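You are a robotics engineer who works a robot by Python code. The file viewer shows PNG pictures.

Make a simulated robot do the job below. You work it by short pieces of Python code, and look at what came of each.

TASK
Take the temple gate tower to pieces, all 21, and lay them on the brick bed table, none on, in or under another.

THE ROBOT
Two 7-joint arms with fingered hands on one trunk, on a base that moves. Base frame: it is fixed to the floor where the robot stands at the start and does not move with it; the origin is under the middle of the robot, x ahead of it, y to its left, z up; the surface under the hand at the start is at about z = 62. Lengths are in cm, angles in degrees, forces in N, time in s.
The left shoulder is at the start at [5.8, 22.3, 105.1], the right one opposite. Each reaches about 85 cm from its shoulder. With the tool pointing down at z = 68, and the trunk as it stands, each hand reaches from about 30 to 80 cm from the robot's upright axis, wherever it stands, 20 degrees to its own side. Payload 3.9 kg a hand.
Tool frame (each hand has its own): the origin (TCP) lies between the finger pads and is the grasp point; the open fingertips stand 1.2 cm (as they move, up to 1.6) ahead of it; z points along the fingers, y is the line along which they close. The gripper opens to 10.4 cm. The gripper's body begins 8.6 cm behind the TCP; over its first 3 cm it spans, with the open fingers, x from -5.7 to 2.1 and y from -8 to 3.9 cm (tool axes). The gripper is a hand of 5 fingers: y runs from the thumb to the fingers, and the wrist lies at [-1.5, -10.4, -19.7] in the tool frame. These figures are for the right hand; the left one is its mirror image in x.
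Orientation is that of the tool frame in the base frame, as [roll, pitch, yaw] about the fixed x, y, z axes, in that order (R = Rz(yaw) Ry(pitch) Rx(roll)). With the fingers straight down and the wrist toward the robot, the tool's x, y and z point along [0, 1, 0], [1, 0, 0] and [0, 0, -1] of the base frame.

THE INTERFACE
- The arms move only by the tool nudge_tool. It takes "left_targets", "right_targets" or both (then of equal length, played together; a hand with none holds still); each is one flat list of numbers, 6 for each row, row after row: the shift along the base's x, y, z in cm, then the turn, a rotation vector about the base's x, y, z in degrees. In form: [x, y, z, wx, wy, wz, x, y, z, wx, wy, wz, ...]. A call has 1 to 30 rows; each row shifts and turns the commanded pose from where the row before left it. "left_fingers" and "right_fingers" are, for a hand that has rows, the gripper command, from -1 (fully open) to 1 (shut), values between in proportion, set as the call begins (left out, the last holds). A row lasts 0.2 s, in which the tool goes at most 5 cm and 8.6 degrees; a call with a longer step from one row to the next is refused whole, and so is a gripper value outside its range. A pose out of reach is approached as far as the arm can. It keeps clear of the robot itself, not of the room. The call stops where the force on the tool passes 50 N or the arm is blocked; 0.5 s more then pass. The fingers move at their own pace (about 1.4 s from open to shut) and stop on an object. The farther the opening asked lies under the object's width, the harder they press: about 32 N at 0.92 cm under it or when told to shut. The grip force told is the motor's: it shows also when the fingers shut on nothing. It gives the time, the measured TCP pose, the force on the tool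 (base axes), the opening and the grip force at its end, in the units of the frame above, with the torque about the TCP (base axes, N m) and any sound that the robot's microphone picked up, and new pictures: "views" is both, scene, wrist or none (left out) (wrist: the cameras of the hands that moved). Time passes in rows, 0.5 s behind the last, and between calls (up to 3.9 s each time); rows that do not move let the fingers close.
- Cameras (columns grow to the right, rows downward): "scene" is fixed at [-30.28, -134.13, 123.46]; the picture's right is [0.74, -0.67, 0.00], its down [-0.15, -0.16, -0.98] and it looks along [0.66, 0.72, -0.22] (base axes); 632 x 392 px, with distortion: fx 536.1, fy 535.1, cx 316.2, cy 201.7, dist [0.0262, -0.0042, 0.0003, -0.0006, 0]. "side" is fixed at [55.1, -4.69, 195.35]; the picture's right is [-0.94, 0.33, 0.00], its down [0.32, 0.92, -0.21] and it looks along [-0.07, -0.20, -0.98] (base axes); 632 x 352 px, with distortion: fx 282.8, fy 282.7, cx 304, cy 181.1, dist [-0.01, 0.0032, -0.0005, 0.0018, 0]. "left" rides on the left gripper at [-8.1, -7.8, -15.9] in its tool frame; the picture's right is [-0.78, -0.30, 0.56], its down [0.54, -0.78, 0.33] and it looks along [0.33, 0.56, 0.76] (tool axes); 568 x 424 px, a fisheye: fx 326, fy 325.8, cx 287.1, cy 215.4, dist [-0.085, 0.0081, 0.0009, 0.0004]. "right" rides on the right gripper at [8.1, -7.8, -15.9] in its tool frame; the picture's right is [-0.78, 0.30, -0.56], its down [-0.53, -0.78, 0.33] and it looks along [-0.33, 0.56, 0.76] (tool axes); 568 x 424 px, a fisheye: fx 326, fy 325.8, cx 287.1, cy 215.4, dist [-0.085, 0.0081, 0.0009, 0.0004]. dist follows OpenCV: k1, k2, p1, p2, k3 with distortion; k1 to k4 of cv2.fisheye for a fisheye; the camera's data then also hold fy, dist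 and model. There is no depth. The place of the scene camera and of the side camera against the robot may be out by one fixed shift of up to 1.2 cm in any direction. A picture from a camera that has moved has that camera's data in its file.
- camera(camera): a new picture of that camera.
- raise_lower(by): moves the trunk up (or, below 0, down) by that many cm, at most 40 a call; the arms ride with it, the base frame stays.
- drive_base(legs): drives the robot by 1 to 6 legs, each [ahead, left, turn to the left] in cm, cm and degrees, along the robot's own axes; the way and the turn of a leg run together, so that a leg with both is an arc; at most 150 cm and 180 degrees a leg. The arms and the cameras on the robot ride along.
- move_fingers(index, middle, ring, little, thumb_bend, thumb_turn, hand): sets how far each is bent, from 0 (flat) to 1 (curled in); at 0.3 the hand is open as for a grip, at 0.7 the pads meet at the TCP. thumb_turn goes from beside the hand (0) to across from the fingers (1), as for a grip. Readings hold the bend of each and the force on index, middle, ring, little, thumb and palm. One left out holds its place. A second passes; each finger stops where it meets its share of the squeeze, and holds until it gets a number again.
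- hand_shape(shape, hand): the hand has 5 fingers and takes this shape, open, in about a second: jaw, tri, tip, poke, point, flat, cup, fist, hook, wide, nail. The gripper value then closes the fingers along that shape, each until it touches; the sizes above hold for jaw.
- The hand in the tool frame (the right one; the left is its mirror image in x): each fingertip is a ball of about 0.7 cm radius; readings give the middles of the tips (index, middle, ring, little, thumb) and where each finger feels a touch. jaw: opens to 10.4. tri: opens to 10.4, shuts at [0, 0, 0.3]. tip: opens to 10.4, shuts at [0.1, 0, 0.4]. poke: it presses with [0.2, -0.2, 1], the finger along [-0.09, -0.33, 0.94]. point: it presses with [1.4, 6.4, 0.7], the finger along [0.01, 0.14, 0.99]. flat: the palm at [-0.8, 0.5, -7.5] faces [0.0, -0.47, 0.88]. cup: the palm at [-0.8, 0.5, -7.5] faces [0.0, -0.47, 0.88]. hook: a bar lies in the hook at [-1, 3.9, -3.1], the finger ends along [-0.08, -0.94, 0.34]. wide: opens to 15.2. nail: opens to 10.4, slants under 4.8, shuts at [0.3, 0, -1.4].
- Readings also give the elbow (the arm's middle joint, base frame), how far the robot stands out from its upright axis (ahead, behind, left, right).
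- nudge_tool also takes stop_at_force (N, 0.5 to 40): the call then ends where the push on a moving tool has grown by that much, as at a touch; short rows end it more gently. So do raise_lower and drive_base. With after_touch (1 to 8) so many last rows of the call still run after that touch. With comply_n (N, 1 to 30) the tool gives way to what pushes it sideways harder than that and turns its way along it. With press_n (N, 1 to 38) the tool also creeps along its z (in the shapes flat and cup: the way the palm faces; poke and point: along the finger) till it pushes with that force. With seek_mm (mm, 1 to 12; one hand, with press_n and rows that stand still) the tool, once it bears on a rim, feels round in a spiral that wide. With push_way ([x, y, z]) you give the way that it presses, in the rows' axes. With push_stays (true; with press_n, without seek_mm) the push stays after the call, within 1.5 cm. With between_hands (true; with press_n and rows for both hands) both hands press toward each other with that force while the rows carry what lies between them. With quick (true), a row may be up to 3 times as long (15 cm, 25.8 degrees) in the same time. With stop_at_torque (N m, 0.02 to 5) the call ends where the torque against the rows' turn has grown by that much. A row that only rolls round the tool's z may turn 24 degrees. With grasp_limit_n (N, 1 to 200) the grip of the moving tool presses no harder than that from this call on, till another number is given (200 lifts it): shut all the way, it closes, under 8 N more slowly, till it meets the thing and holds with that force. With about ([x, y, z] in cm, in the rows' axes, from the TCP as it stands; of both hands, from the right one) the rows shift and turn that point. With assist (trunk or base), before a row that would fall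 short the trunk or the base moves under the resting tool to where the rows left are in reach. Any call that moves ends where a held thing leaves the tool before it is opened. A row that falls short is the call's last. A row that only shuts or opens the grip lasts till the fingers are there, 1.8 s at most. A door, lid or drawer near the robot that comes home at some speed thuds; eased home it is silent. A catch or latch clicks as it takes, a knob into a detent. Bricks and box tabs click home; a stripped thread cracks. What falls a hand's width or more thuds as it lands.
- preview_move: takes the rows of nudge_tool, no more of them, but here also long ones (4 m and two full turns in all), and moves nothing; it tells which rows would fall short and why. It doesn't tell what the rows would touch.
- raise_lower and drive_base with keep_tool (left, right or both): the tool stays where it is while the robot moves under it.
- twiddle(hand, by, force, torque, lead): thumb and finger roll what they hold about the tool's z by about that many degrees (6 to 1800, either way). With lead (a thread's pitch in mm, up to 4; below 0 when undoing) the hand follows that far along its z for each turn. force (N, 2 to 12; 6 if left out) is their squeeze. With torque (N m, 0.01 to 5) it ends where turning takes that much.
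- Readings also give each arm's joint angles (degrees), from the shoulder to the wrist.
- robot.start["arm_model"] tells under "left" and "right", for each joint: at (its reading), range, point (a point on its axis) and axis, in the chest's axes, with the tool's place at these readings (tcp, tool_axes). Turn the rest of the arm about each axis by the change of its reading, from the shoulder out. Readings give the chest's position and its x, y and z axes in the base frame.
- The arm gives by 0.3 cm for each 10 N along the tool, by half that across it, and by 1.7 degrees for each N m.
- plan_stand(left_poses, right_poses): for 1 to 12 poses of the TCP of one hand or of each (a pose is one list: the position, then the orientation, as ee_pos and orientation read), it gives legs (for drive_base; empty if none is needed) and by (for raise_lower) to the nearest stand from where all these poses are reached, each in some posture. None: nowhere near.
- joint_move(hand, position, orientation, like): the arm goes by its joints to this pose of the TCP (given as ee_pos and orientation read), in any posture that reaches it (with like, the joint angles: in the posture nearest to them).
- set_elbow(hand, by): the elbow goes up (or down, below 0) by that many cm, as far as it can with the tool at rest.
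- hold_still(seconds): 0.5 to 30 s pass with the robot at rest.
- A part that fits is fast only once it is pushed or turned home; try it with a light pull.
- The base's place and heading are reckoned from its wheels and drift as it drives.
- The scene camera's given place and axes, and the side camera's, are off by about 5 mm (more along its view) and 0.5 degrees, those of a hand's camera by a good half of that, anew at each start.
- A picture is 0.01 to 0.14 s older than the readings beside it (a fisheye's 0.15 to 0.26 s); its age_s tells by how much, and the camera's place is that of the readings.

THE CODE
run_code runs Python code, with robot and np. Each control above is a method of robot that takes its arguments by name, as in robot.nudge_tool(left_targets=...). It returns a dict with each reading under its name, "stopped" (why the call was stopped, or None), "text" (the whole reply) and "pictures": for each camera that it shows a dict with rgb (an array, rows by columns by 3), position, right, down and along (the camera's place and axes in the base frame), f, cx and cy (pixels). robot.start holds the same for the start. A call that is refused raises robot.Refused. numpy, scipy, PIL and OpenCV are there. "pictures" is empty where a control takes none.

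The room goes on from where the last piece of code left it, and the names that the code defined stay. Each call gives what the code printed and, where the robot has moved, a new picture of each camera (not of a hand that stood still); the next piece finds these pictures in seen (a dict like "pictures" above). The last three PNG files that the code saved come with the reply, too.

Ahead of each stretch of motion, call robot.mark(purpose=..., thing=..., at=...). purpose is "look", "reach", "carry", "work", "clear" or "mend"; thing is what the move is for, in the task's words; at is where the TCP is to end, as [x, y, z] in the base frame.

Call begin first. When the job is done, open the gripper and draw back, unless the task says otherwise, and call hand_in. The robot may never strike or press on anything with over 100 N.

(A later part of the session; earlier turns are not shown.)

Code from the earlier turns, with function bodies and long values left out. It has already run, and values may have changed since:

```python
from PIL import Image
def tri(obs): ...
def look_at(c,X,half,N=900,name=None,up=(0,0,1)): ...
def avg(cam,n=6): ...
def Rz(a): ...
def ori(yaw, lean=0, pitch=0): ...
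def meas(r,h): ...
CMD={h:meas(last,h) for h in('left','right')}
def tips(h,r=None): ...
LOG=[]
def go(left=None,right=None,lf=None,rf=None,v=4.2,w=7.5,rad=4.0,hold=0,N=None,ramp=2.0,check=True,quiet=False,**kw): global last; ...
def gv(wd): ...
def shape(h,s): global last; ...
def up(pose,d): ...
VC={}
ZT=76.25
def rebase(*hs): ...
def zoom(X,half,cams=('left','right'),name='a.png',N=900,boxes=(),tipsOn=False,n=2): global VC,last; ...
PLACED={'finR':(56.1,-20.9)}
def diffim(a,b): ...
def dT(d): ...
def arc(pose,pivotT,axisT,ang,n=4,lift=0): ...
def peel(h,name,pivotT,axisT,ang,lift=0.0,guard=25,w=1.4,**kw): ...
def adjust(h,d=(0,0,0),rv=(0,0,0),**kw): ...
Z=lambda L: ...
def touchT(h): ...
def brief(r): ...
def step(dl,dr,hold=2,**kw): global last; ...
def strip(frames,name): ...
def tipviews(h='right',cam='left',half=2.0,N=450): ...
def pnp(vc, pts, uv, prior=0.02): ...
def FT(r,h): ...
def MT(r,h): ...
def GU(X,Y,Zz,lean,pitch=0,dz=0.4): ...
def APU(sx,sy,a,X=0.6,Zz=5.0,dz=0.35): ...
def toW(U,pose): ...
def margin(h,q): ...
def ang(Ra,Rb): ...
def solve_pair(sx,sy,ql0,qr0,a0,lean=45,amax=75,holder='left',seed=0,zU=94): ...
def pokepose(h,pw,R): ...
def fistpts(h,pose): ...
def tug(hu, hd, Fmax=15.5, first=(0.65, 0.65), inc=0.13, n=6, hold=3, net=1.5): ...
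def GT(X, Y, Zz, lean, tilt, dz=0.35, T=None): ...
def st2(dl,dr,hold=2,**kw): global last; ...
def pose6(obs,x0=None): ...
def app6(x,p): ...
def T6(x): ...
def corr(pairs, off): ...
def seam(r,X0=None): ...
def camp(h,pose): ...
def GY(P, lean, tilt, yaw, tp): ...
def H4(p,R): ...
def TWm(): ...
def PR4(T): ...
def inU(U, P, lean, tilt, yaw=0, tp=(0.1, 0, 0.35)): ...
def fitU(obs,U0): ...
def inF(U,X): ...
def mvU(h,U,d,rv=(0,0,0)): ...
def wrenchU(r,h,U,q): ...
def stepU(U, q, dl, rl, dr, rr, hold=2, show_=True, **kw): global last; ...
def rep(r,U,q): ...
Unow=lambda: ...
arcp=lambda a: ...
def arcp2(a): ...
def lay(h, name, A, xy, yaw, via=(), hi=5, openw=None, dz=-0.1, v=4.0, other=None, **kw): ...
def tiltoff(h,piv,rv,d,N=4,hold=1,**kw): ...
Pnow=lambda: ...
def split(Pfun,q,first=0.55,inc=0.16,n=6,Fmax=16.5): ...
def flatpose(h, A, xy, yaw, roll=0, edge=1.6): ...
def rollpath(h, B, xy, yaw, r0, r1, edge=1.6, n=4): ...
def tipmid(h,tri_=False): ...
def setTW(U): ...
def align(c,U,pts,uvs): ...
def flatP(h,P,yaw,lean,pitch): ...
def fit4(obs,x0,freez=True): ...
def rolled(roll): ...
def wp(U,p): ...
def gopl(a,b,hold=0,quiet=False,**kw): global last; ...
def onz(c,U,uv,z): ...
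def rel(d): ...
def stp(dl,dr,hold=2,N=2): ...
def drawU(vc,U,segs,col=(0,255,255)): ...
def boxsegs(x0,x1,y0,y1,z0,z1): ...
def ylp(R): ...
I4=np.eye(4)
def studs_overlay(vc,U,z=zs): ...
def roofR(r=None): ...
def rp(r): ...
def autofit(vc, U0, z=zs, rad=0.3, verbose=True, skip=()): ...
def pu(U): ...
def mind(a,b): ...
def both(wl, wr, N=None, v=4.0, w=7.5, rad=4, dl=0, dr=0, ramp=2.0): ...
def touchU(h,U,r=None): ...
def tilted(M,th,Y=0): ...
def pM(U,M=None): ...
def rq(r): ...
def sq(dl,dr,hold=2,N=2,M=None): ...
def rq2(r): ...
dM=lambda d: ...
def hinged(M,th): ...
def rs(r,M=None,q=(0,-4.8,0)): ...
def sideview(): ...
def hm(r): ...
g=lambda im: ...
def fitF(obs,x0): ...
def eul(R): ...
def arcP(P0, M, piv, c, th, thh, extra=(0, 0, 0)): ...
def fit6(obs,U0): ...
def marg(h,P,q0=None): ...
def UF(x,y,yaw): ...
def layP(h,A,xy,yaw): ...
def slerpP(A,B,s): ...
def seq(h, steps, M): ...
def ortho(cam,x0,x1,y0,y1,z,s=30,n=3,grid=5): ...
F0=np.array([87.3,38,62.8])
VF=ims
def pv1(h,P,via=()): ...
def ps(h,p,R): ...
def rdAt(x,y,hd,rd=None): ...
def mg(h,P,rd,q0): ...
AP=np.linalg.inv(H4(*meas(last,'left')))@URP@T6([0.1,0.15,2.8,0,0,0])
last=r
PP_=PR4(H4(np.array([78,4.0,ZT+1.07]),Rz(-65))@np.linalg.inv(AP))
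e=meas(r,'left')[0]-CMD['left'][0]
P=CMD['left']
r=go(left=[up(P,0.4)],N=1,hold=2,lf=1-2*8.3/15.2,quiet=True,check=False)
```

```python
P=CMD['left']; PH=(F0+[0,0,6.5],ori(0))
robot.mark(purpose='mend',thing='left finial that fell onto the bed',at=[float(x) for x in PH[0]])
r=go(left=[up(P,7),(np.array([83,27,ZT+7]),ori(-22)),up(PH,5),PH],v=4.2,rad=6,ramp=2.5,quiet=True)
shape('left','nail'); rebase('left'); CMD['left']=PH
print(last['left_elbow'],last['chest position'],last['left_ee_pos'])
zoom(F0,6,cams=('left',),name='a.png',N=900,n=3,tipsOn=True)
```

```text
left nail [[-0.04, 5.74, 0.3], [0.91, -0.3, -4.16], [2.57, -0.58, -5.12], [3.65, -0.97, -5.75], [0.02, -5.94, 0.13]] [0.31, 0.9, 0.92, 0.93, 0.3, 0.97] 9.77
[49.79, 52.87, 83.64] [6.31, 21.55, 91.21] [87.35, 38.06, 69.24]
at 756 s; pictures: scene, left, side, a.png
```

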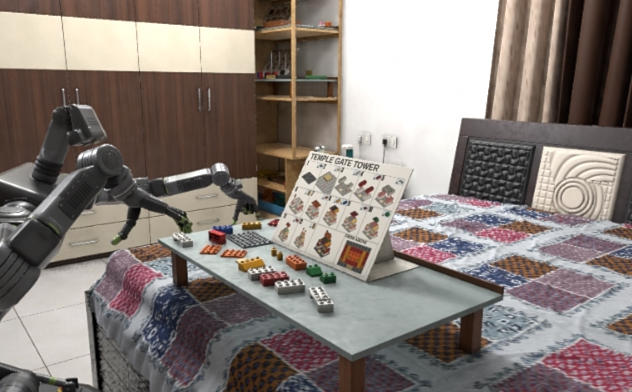

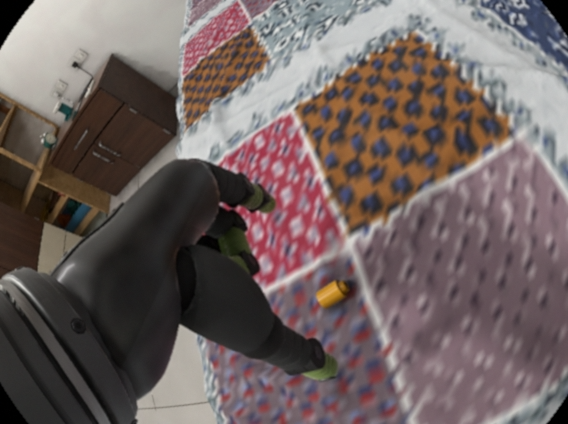

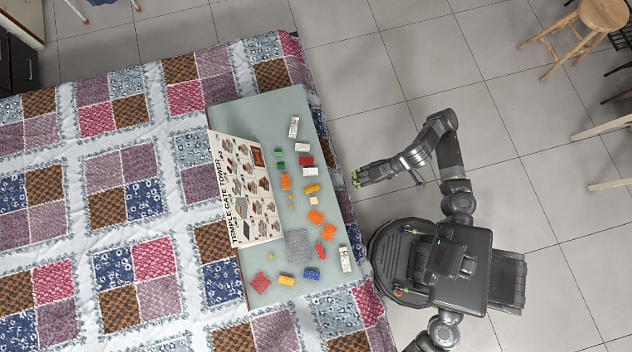

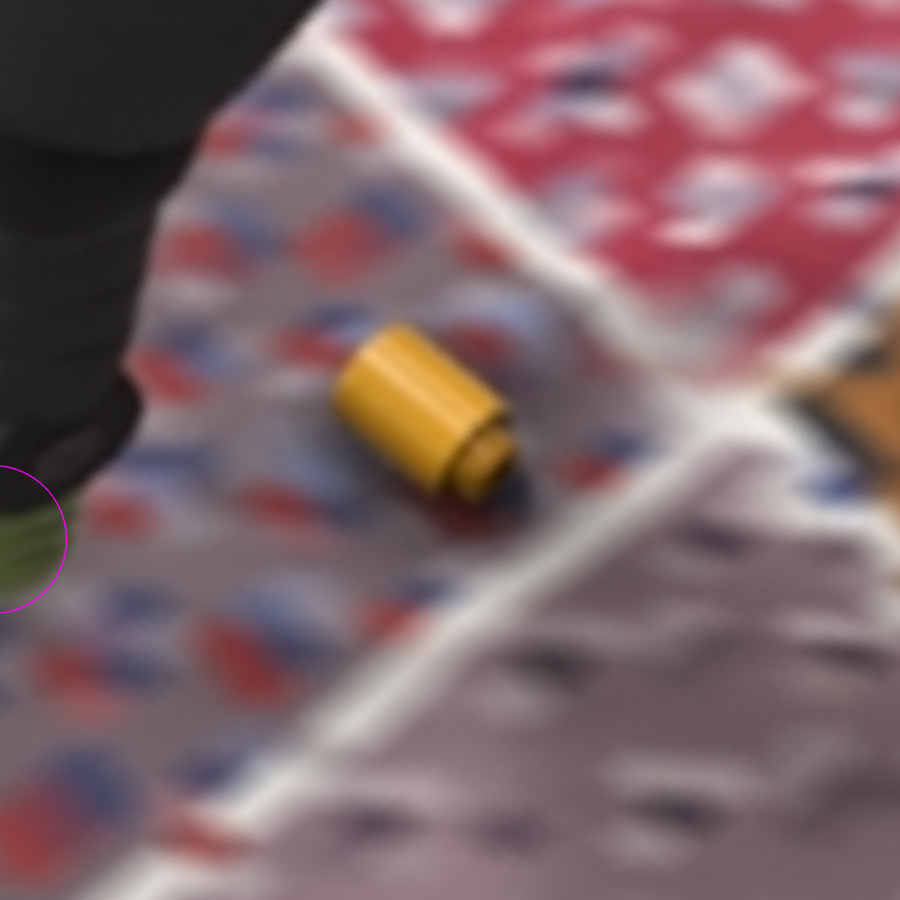

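```python
v1=VC['left']
X,res=tri([(v1,(422+10,409+3)),(VF[0],(280,283))]); print(X,res)
for z in(62.4,62.8,X[2]):
    a_=onz(v1,I4,(368+10,362+3),z); b_=onz(v1,I4,(477+10,456+3),z); d=b_-a_; print(z,((a_+b_)/2).round(2),np.linalg.norm(d).round(2),np.degrees(np.arctan2(d[1],d[0])).round(1))
for x in LOG:
    for h in('left','right'):
        if x.get(h+'_shape')=='nail' and x[h+'_grip_width']<4.5: print(h,x['t'],x[h+'_grip_width'],x[h+'_fingertips'][0],x[h+'_fingertips'][4]); break
```

```text
[87.43 38.58 62.92] [array([-5.5, -0.2]), array([3.7, 0.1])]
62.4 [87.67 38.73 62.4 ] 2.09 -87.9
62.8 [87.53 38.58 62.8 ] 2.05 -87.9
62.9154940619218 [87.48 38.53 62.92] 2.04 -87.9
right 464.8 4.24 [0.09, 2.79, -1.34] [0.05, -2.89, -1.56]
right 466.9 4.24 [0.09, 2.79, -1.34] [0.05, -2.89, -1.56]
right 467.9 4.24 [0.09, 2.79, -1.34] [0.05, -2.89, -1.56]
right 468.7 4.24 [0.09, 2.79, -1.34] [0.05, -2.89, -1.56]
right 469.6 4.24 [0.09, 2.79, -1.34] [0.05, -2.89, -1.56]
right 470.6 4.24 [0.09, 2.79, -1.34] [0.05, -2.89, -1.56]
right 471.9 4.24 [0.09, 2.79, -1.34] [0.05, -2.89, -1.56]
right 473.7 2.71 [0.23, 2.13, -1.37] [0.14, -2.08, -1.42]
right 474.8 2.49 [0.36, 1.96, -1.33] [0.12, -2.1, -1.44]
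right 475.8 2.39 [0.35, 1.9, -1.29] [0.12, -2.24, -1.46]
right 476.4 2.31 [0.35, 1.9, -1.29] [0.27, -2.28, -1.28]
right 477.5 2.1 [0.3, 1.89, -1.18] [0.25, -2.28, -1.26]
right 478.5 2.05 [0.31, 1.91, -1.24] [0.33, -2.25, -1.21]
right 479.5 0.03 [0.42, 0.46, -1.35] [0.2, -1.17, -1.5]
right 482.0 3.84 [0.07, 2.72, -1.41] [0.17, -2.71, -1.45]
right 483.2 3.84 [0.07, 2.72, -1.41] [0.17, -2.71, -1.45]
right 484.3 3.84 [0.07, 2.72, -1.41] [0.17, -2.71, -1.45]
right 485.5 3.9 [0.07, 2.72, -1.41] [0.17, -2.71, -1.45]
right 486.6 2.82 [0.31, 1.98, -1.39] [0.23, -2.22, -1.56]
right 487.8 2.66 [0.31, 1.98, -1.39] [0.2, -2.25, -1.49]
right 488.7 2.57 [0.21, 2.13, -1.21] [0.18, -2.09, -1.45]
right 489.7 2.38 [0.45, 1.99, -1.32] [0.33, -2.16, -1.41]
right 490.6 2.32 [0.49, 1.92, -1.26] [0.33, -2.16, -1.41]
right 492.0 0.39 [0.5, 0.46, -1.77] [0.32, -0.6, -1.84]
right 493.8 4.42 [0.07, 2.92, -1.44] [0.02, -3.03, -1.52]
right 495.7 4.42 [0.07, 2.92, -1.44] [0.02, -3.03, -1.52]
right 496.8 3.08 [0.29, 1.72, -1.4] [0.12, -2.9, -1.49]
right 497.6 2.54 [0.27, 1.68, -1.27] [0.1, -2.64, -1.5]
right 500.7 2.53 [0.27, 1.68, -1.27] [0.11, -2.64, -1.51]
right 502.0 2.59 [0.27, 1.68, -1.27] [0.11, -2.64, -1.51]
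right 503.5 4.35 [0.14, 2.91, -1.5] [0.08, -3.03, -1.47]
right 508.2 4.35 [0.14, 2.91, -1.5] [0.08, -3.03, -1.47]
right 509.4 4.35 [0.14, 2.91, -1.5] [0.08, -3.03, -1.47]
right 511.3 4.35 [0.14, 2.91, -1.5] [0.08, -3.03, -1.47]
right 512.3 4.35 [0.14, 2.91, -1.5] [0.08, -3.03, -1.47]
right 515.7 4.35 [0.14, 2.91, -1.5] [0.08, -3.03, -1.47]
right 516.8 4.35 [0.14, 2.91, -1.5] [0.08, -3.03, -1.47]
right 518.1 4.35 [0.14, 2.91, -1.5] [0.08, -3.03, -1.47]
right 520.7 4.35 [0.14, 2.91, -1.5] [0.08, -3.03, -1.47]
right 522.1 4.35 [0.14, 2.91, -1.5] [0.08, -3.03, -1.47]
right 523.6 4.35 [0.14, 2.91, -1.5] [0.08, -3.03, -1.47]
right 526.3 4.35 [0.14, 2.91, -1.5] [0.08, -3.03, -1.47]
right 527.9 4.35 [0.14, 2.91, -1.5] [0.08, -3.03, -1.47]
right 528.9 4.35 [0.14, 2.91, -1.5] [0.08, -3.03, -1.47]
right 531.3 4.35 [0.14, 2.91, -1.5] [0.08, -3.03, -1.47]
right 534.9 4.35 [0.14, 2.91, -1.5] [0.08, -3.03, -1.47]
at 756 s; pictures: none, as the robot has not moved
```

```python
FC=np.array([87.45,38.55,62.92]); RF=ori(2); tpn=np.array([-0.25,-0.05,-1.4])
PF=(FC-RF@tpn,RF)
robot.mark(purpose='mend',thing='left finial that fell onto the bed',at=[float(x) for x in PF[0]])
r=go(left=[up(PF,4.5),up(PF,1.6)],N=8,hold=1,rad=1,lf=gv(3.1),quiet=True)
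print(r['left_grip_width'],r['left_fingertips'],(tips('left')[[0,4]]-FC).round(2),r['left_wrist_force'],r['left_finger forces'])
zoom(FC,4.5,cams=('left',),name='a.png',N=900,n=3,tipsOn=True)
```

```text
3.16 [[-0.14, 2.37, -1.36], [0.94, -0.33, -4.75], [2.44, -0.7, -5.51], [3.55, -0.79, -6.17], [-0.2, -2.33, -1.49]] [[ 2.45  0.24  1.33]
 [-2.25  0.    1.48]] [-0.4, -0.2, 0.3] [0.0, 0.0, 0.1, 0.1, 0.0, 0.0]
at 759 s; pictures: scene, left, side, a.png
```

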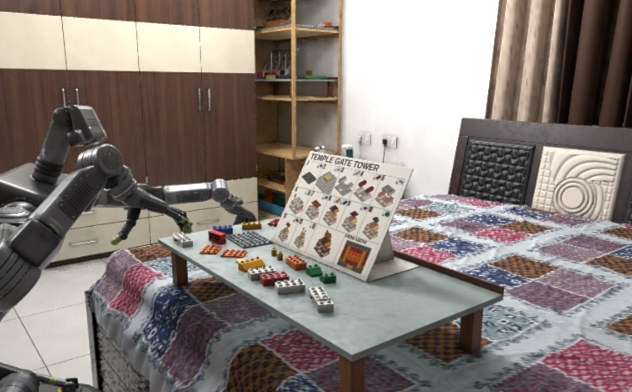

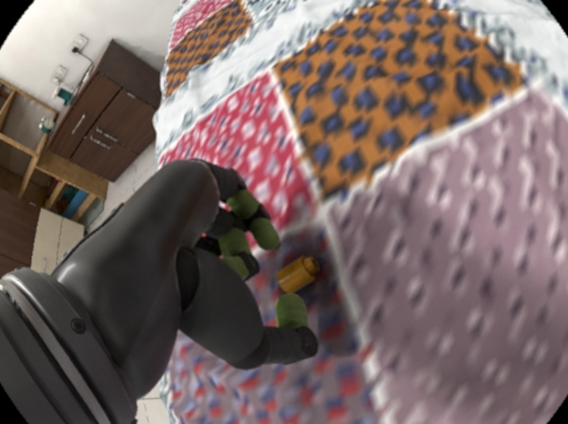

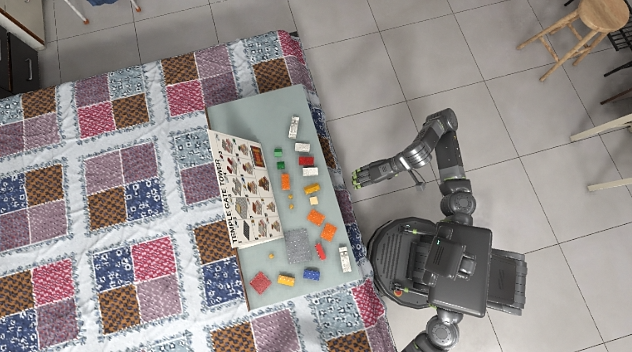

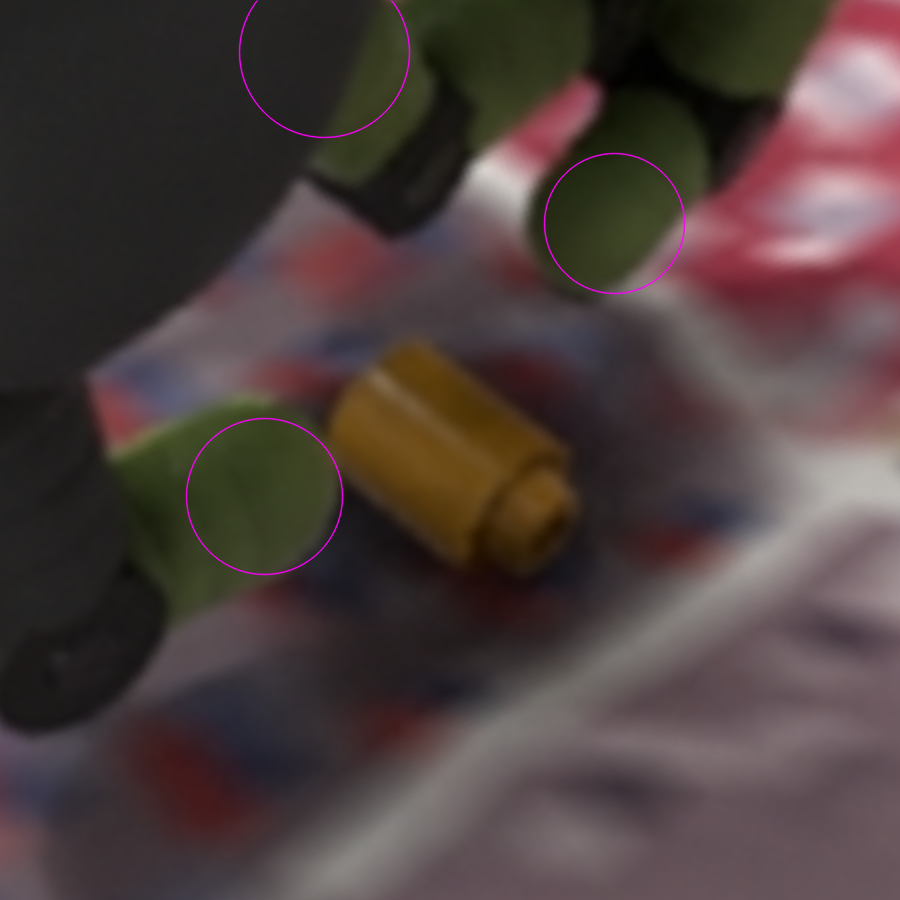

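```python
v2=VC['left']
X,res=tri([(v1,(422+10,409+3)),(v2,(447+12,453+4))]); print(X,res)
print(onz(v2,I4,(459,457),62.85))
P=CMD['left']
r=go(left=[(P[0]+np.array([-0.05,-0.15,-1.1]),P[1])],N=3,quiet=True)
print((tips('left')[[0,4]]-FC).round(2),r['left_wrist_force'],r['left_finger forces'])
r=robot.nudge_tool(left_targets=[0.]*6*3,press_n=3); last=r; LOG.append(r); rebase('left')
print(r['stopped'],(tips('left')[[0,4]]-FC).round(2),r['left_wrist_force'],r['left_finger forces'],touchU('left',I4))
zoom(FC,4.5,cams=('left',),name='a.png',N=900,n=3,tipsOn=True)
```

```text
[87.69 38.71 62.38] [array([2.1, 0. ]), array([-2.9, -0.1])]
[87.49 38.45 62.85]
[[ 2.31 -0.04  0.47]
 [-2.39 -0.28  0.62]] [-0.7, 0.3, 0.6] [0.0, 0.1, 0.0, 0.0, 0.1, 0.0]
None [[ 2.33  0.09  0.09]
 [-2.37 -0.15  0.22]] [-0.4, -0.3, -0.1] [0.0, 0.0, 0.0, 0.0, 0.0, 0.0] []
at 761 s; pictures: scene, left, side, a.png
```

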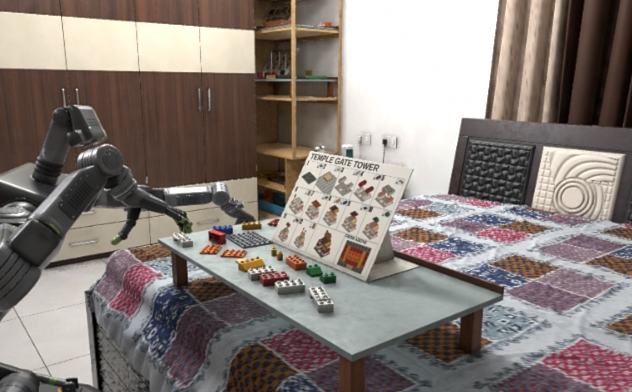

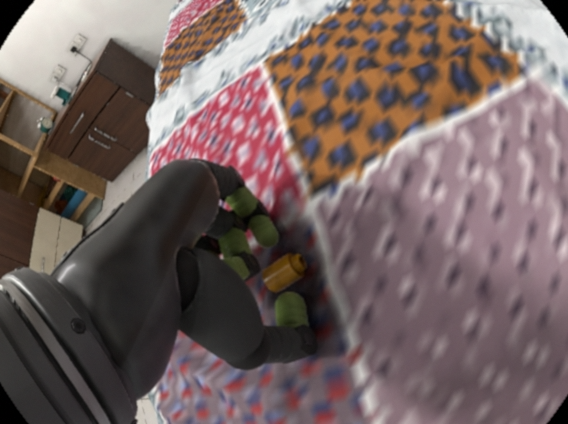

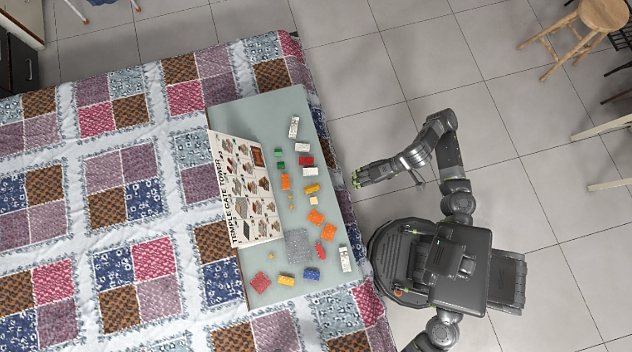

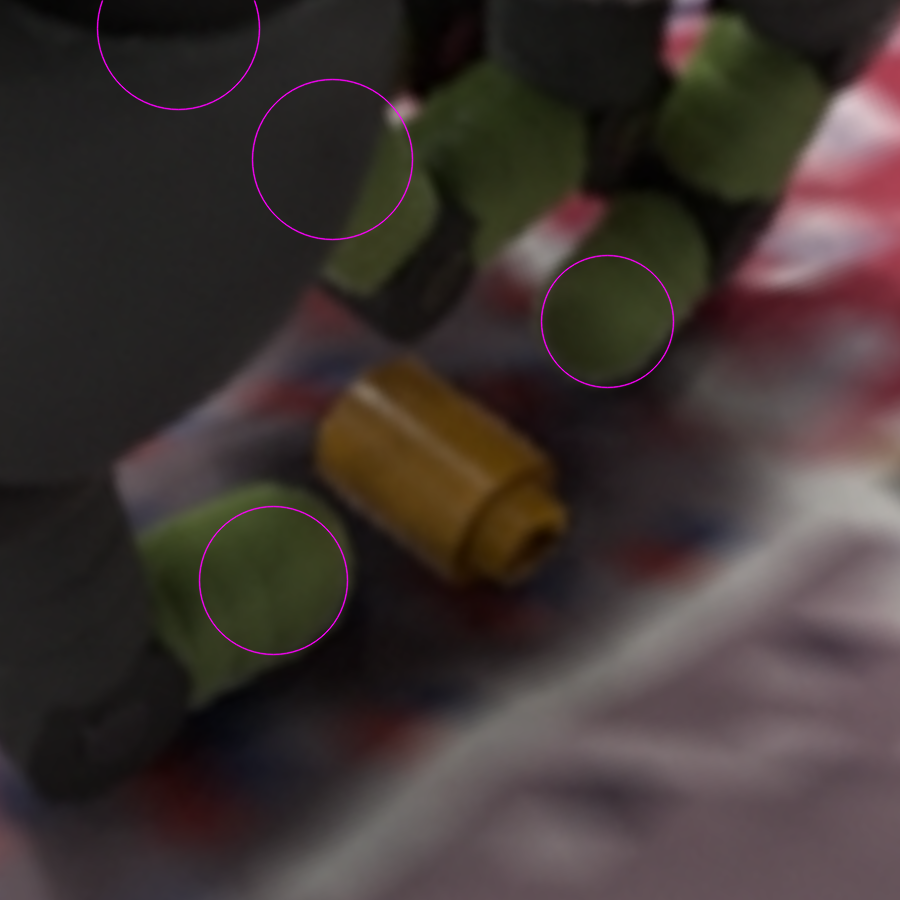

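```python
v3=VC['left']
X,res=tri([(v1,(422+8,409+3)),(v2,(447+10,453+4)),(v3,(433+10,472+4))]); print(X,res)
X2,res=tri([(v1,(498+8,476+3)),(v2,(546+10,536+4)),(v3,(535+10,548+4))]); print(X2,res)
mid=tips('left')[[0,4]].mean(0); d=np.r_[(X-mid)[:2],0]; print(d)
r=robot.nudge_tool(left_targets=[float(x) for x in np.r_[d,0,0,0]]+[0.]*6*5,press_n=3); last=r; LOG.append(r); rebase('left')
print(r['stopped'],(tips('left')[[0,4]]-X).round(2),r['left_wrist_force'],r['left_finger forces'],touchU('left',I4))
zoom(X,4.5,cams=('left',),name='a.png',N=900,n=3,tipsOn=True)
```

```text
[87.89 39.02 61.71] [array([-0.4, -0.9]), array([-6.9,  7. ]), array([ 7.4, -5.7])]
[87.81 37.42 62.05] [array([-0.1, -0.9]), array([-5.3,  5.4]), array([ 5.5, -4.2])]
[0.46 0.5  0.  ]
None [[ 2.35  0.11  0.95]
 [-2.34 -0.12  1.07]] [2.7, 0.5, 4.8] [3.9, 0.0, 0.1, 0.1, 0.1, 0.1] [[89.82, 38.64, 62.0], None, None, None, None]
at 763 s; pictures: scene, left, side, a.png
```

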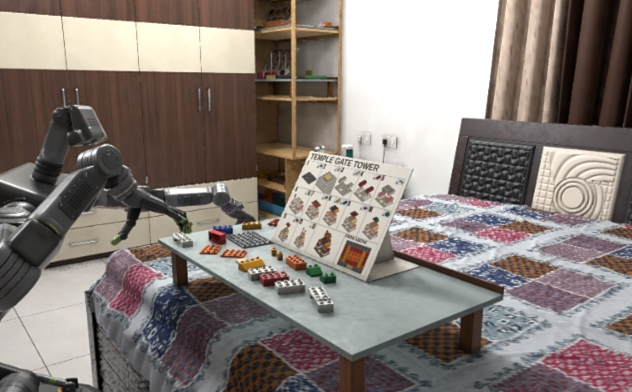

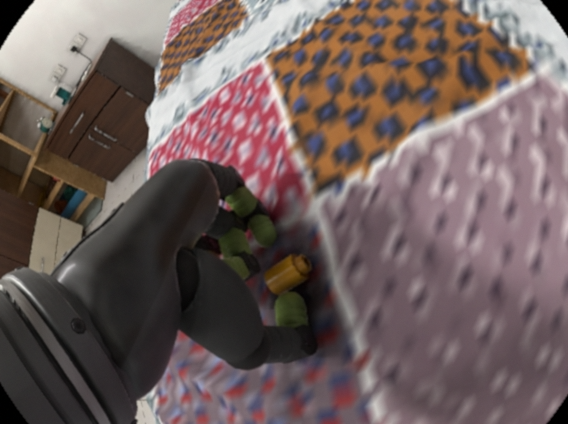

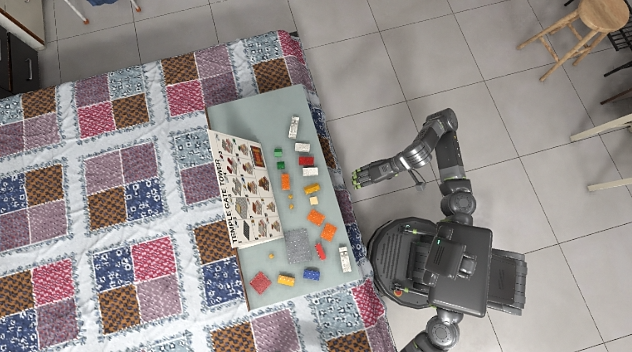

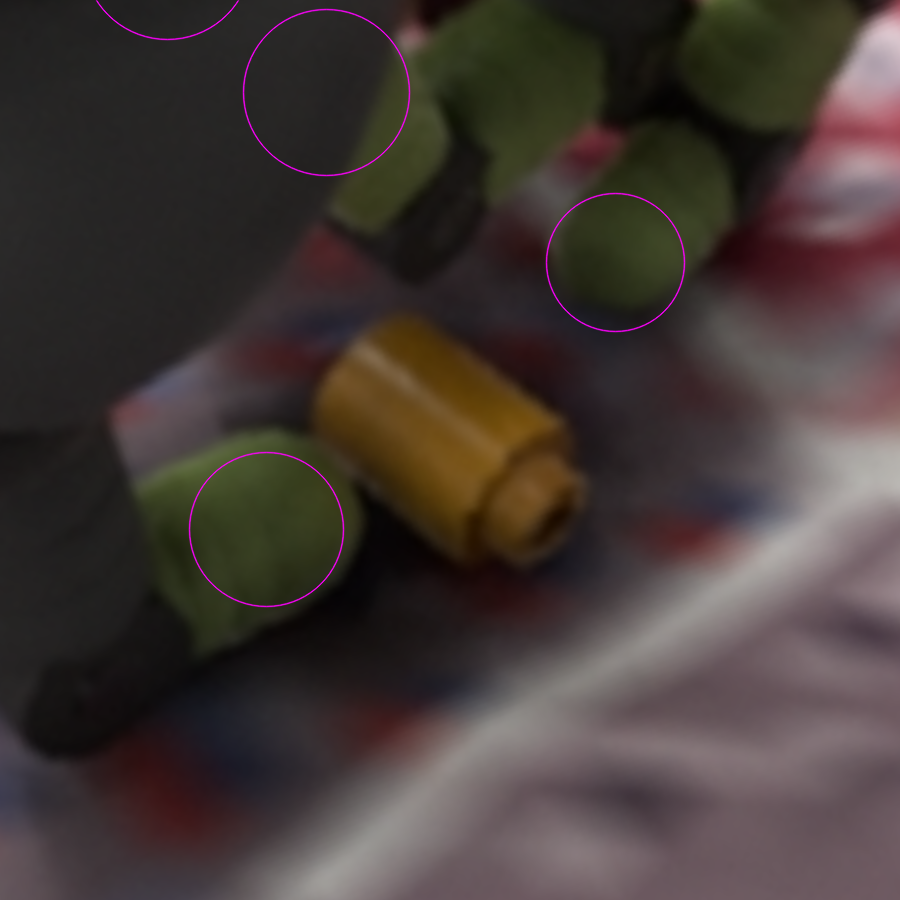

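```python
v4=VC['left']
XF=onz(v4,I4,(445+4,440+2),62.78); print(XF,onz(v2,I4,(457,457),62.78),onz(v1,I4,(430,412),62.78))
mid=tips('left')[[0,4]].mean(0); d=np.r_[(XF-mid)[:2]+[0,-0.05],0.05]; print(d)
r=robot.nudge_tool(left_targets=[float(x) for x in np.r_[d,0,0,0]]+[0.]*6*1); last=r; LOG.append(r)
print((tips('left')[[0,4]]-XF).round(2),r['left_wrist_force'])
r=robot.nudge_tool(left_targets=[0.]*6*5,left_fingers=1,grasp_limit_n=5,press_n=3); last=r; LOG.append(r); rebase('left')
print(r['stopped'],r['left_grip_width'],(tips('left')[[0,4]]-XF).round(2),r['left_wrist_force'],r['left_finger forces'],touchU('left',H4(XF,np.eye(3))))
zoom(XF,4.5,cams=('left',),name='a.png',N=900,n=3,tipsOn=True)
```

```text
[87.43 38.51 62.78] [87.51 38.5  62.78] [87.51 38.6  62.78]
[-0.47 -0.55  0.05]
[[ 2.45  0.14 -0.08]
 [-2.24 -0.1   0.05]] [1.1, 0.0, 3.7]
None 1.16 [[ 1.27 -0.2  -0.12]
 [-1.35 -0.19  0.13]] [-0.1, 0.6, 2.7] [8.0, 0.1, 0.0, 0.0, 4.8, 0.0] [[1.19, -0.27, -0.3], None, None, None, [-0.66, -0.2, -0.01]]
at 765 s; pictures: scene, left, side, a.png
```

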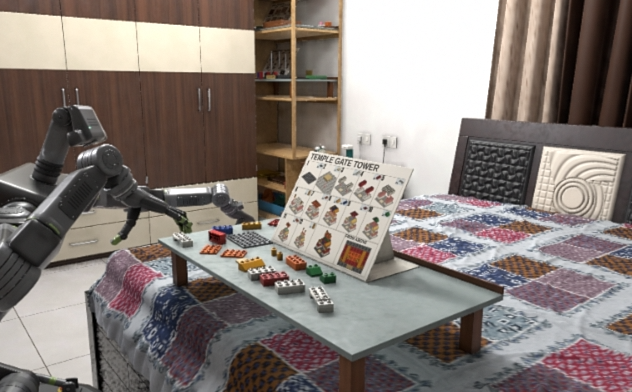

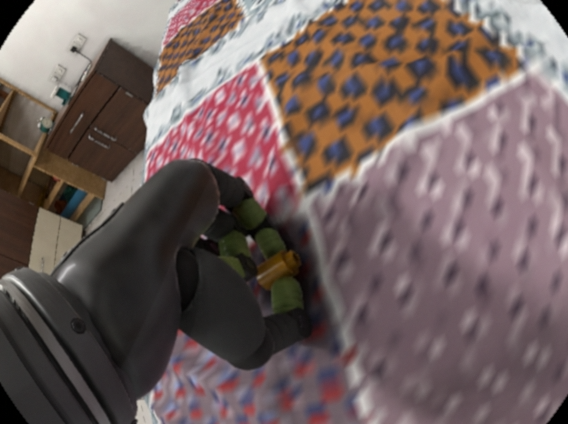

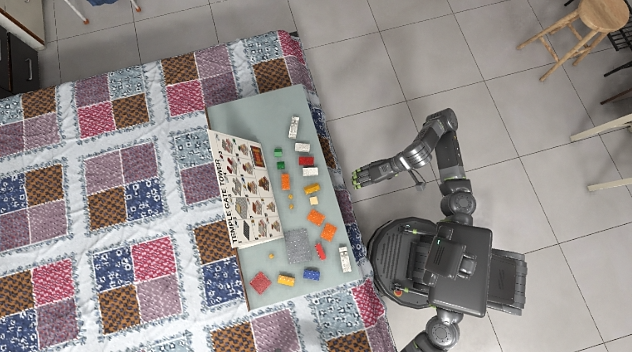

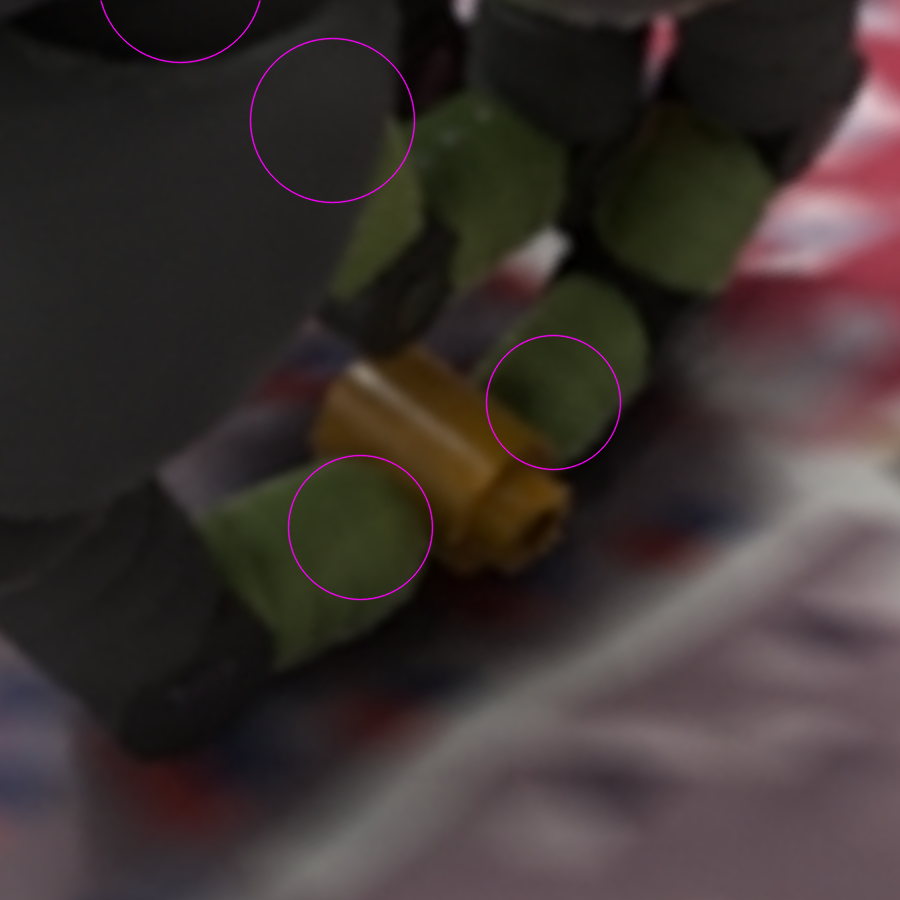

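```python
P=CMD['left']
robot.mark(purpose='carry',thing='left finial',at=[float(x) for x in P[0]+[0,0,3]])
r=go(left=[up(P,3.2)],N=6,hold=1,quiet=True)
print(r['stopped'],r['left_grip_width'],r['left_fingertips'],r['left_wrist_force'],r['left_finger forces'],r.get('left_touch'))
zoom(tips('left')[[0,4]].mean(0),4,cams=('left',),name='a.png',N=800,n=3,tipsOn=True)
```

```text
None 1.1 [[-0.29, 1.19, -1.47], [0.85, -0.34, -5.64], [2.48, -0.46, -6.36], [3.68, -0.62, -6.85], [-0.3, -1.41, -1.49]] [-0.5, 0.2, 1.4] [5.0, 0.0, 0.1, 0.1, 5.0, 0.1] [[-0.3, 0.72, -1.41], None, None, None, [-0.33, -0.83, -1.49]]
at 767 s; pictures: scene, left, side, a.png
```

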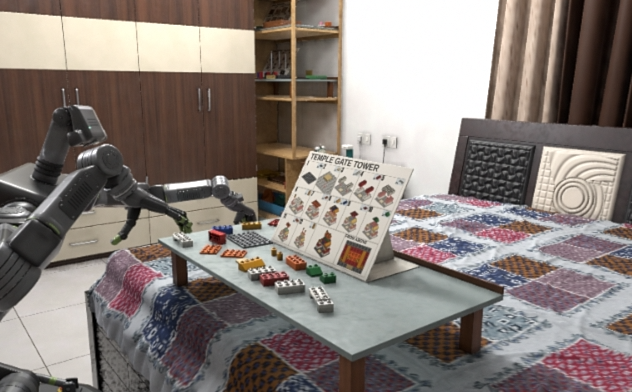

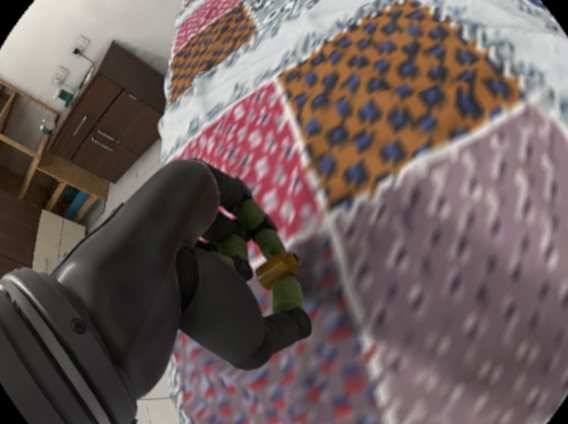

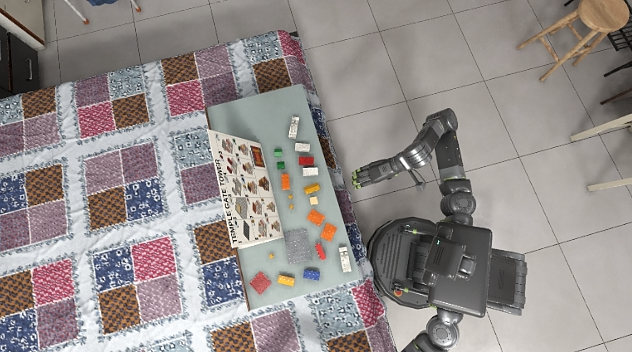

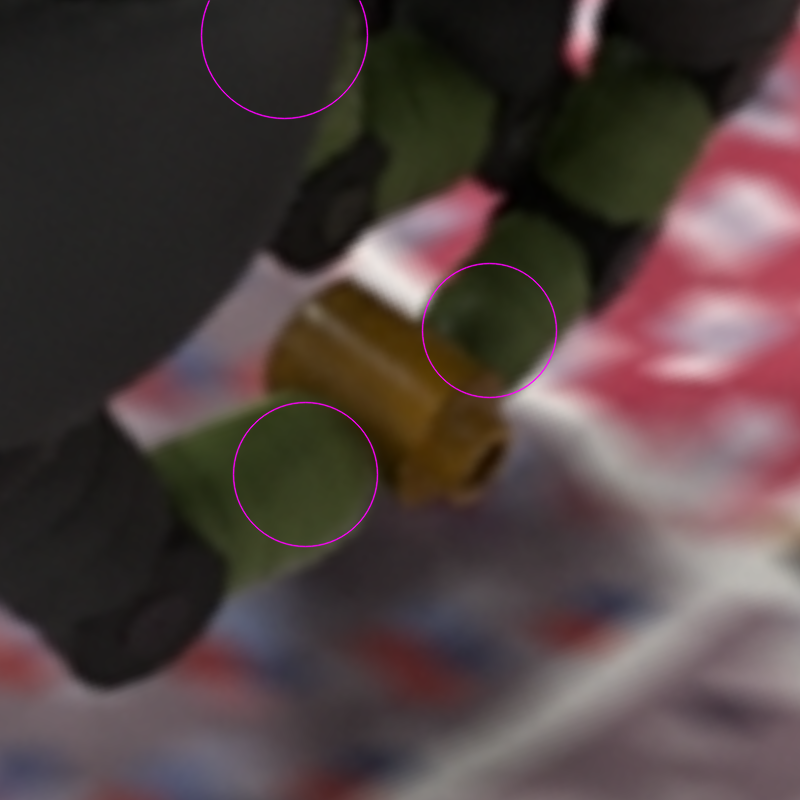

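```python
RF2=ori(-8); tpf=np.array([-0.3,-0.08,-1.47]); XT=np.array([50.1,7.6,ZT+0.78]); PT=(XT-RF2@tpf,RF2)
P=CMD['left']
robot.mark(purpose='carry',thing='left finial',at=[float(x) for x in PT[0]])
r=go(left=[(np.array([80,33,80.]),ori(0)),(np.array([66,22,84.]),ori(-4)),up(PT,7.5),up(PT,1.2)],v=3.6,rad=6,ramp=3,hold=1,quiet=True)
print(r['stopped'],r['left_grip_width'],r['left_finger forces'],r.get('left_touch'),(tips('left')[[0,4]]-XT).round(2),r['left_elbow'])
zoom(XT,9,cams=('left',),name='a.png',N=900,n=2,tipsOn=True)
```

```text
STOPPED: stopped in row 8 (left hand): the held thing left the tool; the commanded pose is now the measured one
heard thud
L p [79.47 32.94 78.06] T [25.19 54.88  1.81] err [0. 0. 0.] [0. 0. 0.] F [-0.9, 0.8, -0.1] M [-0.01, -0.02, 0.03] w 0.01 g 0.0 ff [0.0, 0.0, 0.0, 0.0, 0.1, 0.0]
stopped in row 8 (left hand): the held thing left the tool; the commanded pose is now the measured one 0.01 [0.0, 0.0, 0.0, 0.0, 0.1, 0.0] None [[29.88 24.97  2.32]
 [28.47 25.18  2.56]] [49.63, 54.54, 86.12]
at 769 s; pictures: scene, left, side, a.png
```

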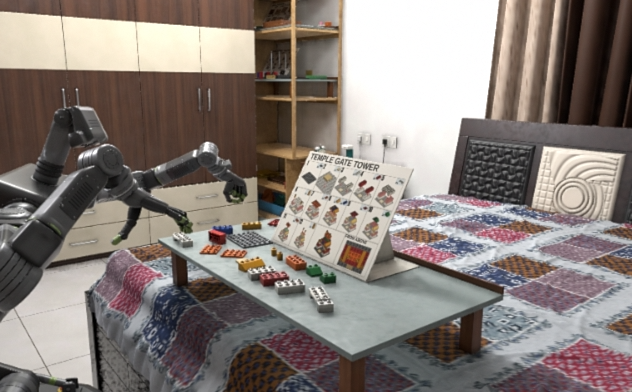

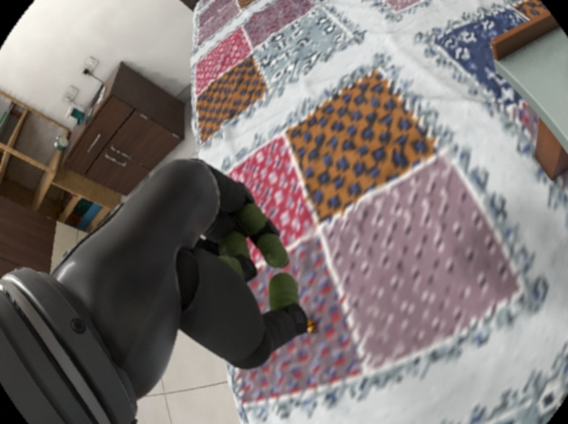

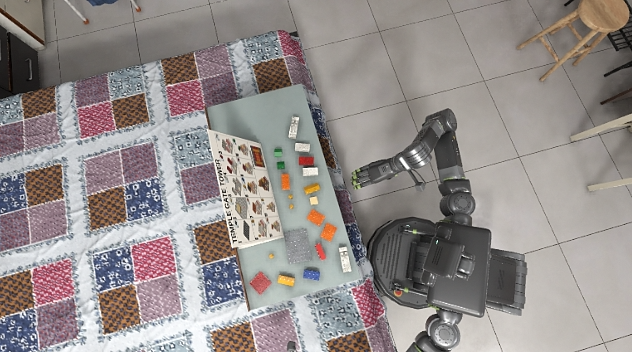

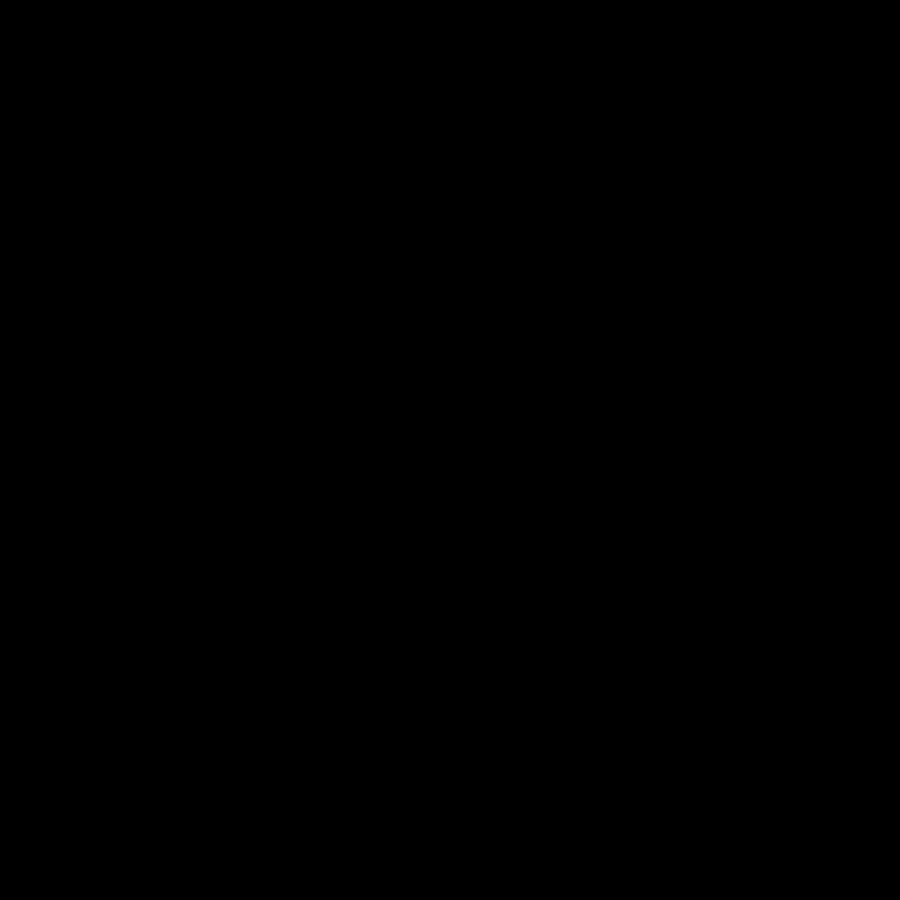

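```python
cL=avg('left',4); cS=avg('side',4)
XF=onz(cL,I4,(311,326),62.78); print(XF)
v=look_at(cL,XF,10,800); w=look_at(cS,XF,25,800,up=(1,0,0))
Image.fromarray(np.hstack([v['rgb'],w['rgb']])).save('a.png')
Image.fromarray(cL['rgb']).resize((1136,848),Image.LANCZOS).save('b.png')
```

```text
[80.37 40.68 62.78]
at 769 s; pictures: a.png, b.png
```

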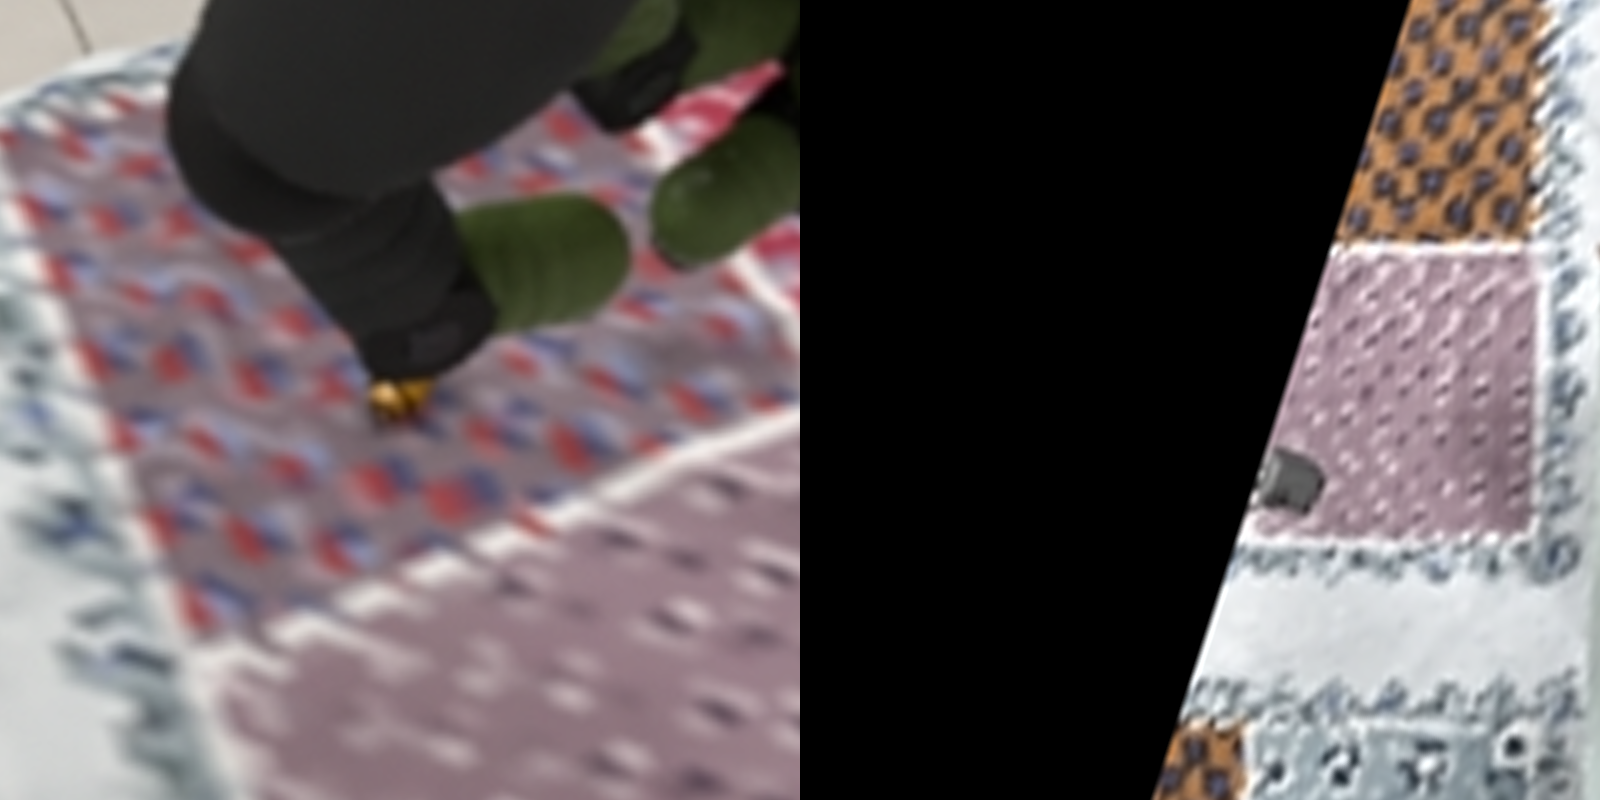

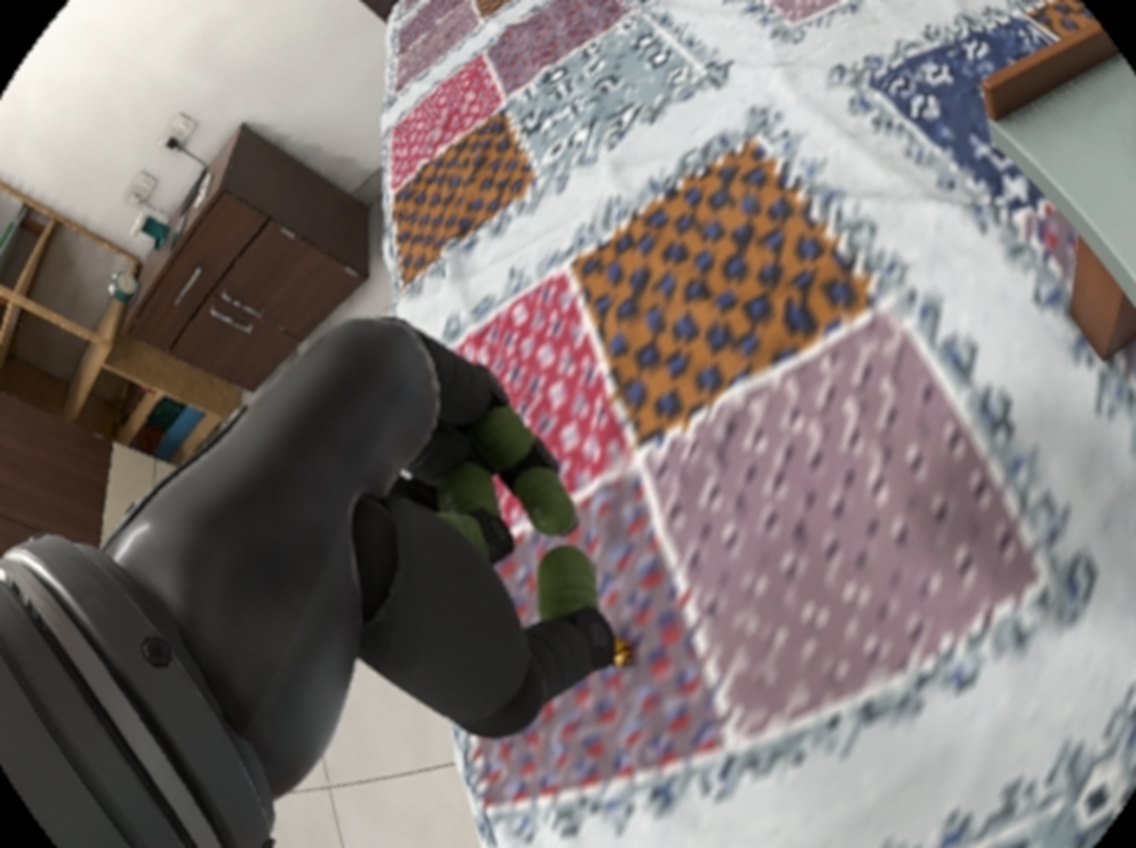

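```python
print(last['t'],last['left_shape'],CMD['left'][0])
robot.mark(purpose='mend',thing='left finial that slipped back onto the bed',at=[80.4,41.0,63.3])
shape('left','tip'); rebase('left')
zoom(XF,5,cams=('left',),name='a.png',N=800,n=5)
```

```text
769.0 nail [79.47 32.94 78.06]
left tip [[-0.04, 5.71, 0.34], [0.81, -0.41, -4.73], [2.42, -0.74, -5.45], [3.6, -0.8, -6.17], [-0.07, -5.68, 0.34]] [0.32, 0.93, 0.95, 0.96, 0.32, 0.97] 9.34
at 770 s; pictures: scene, left, side, a.png
```

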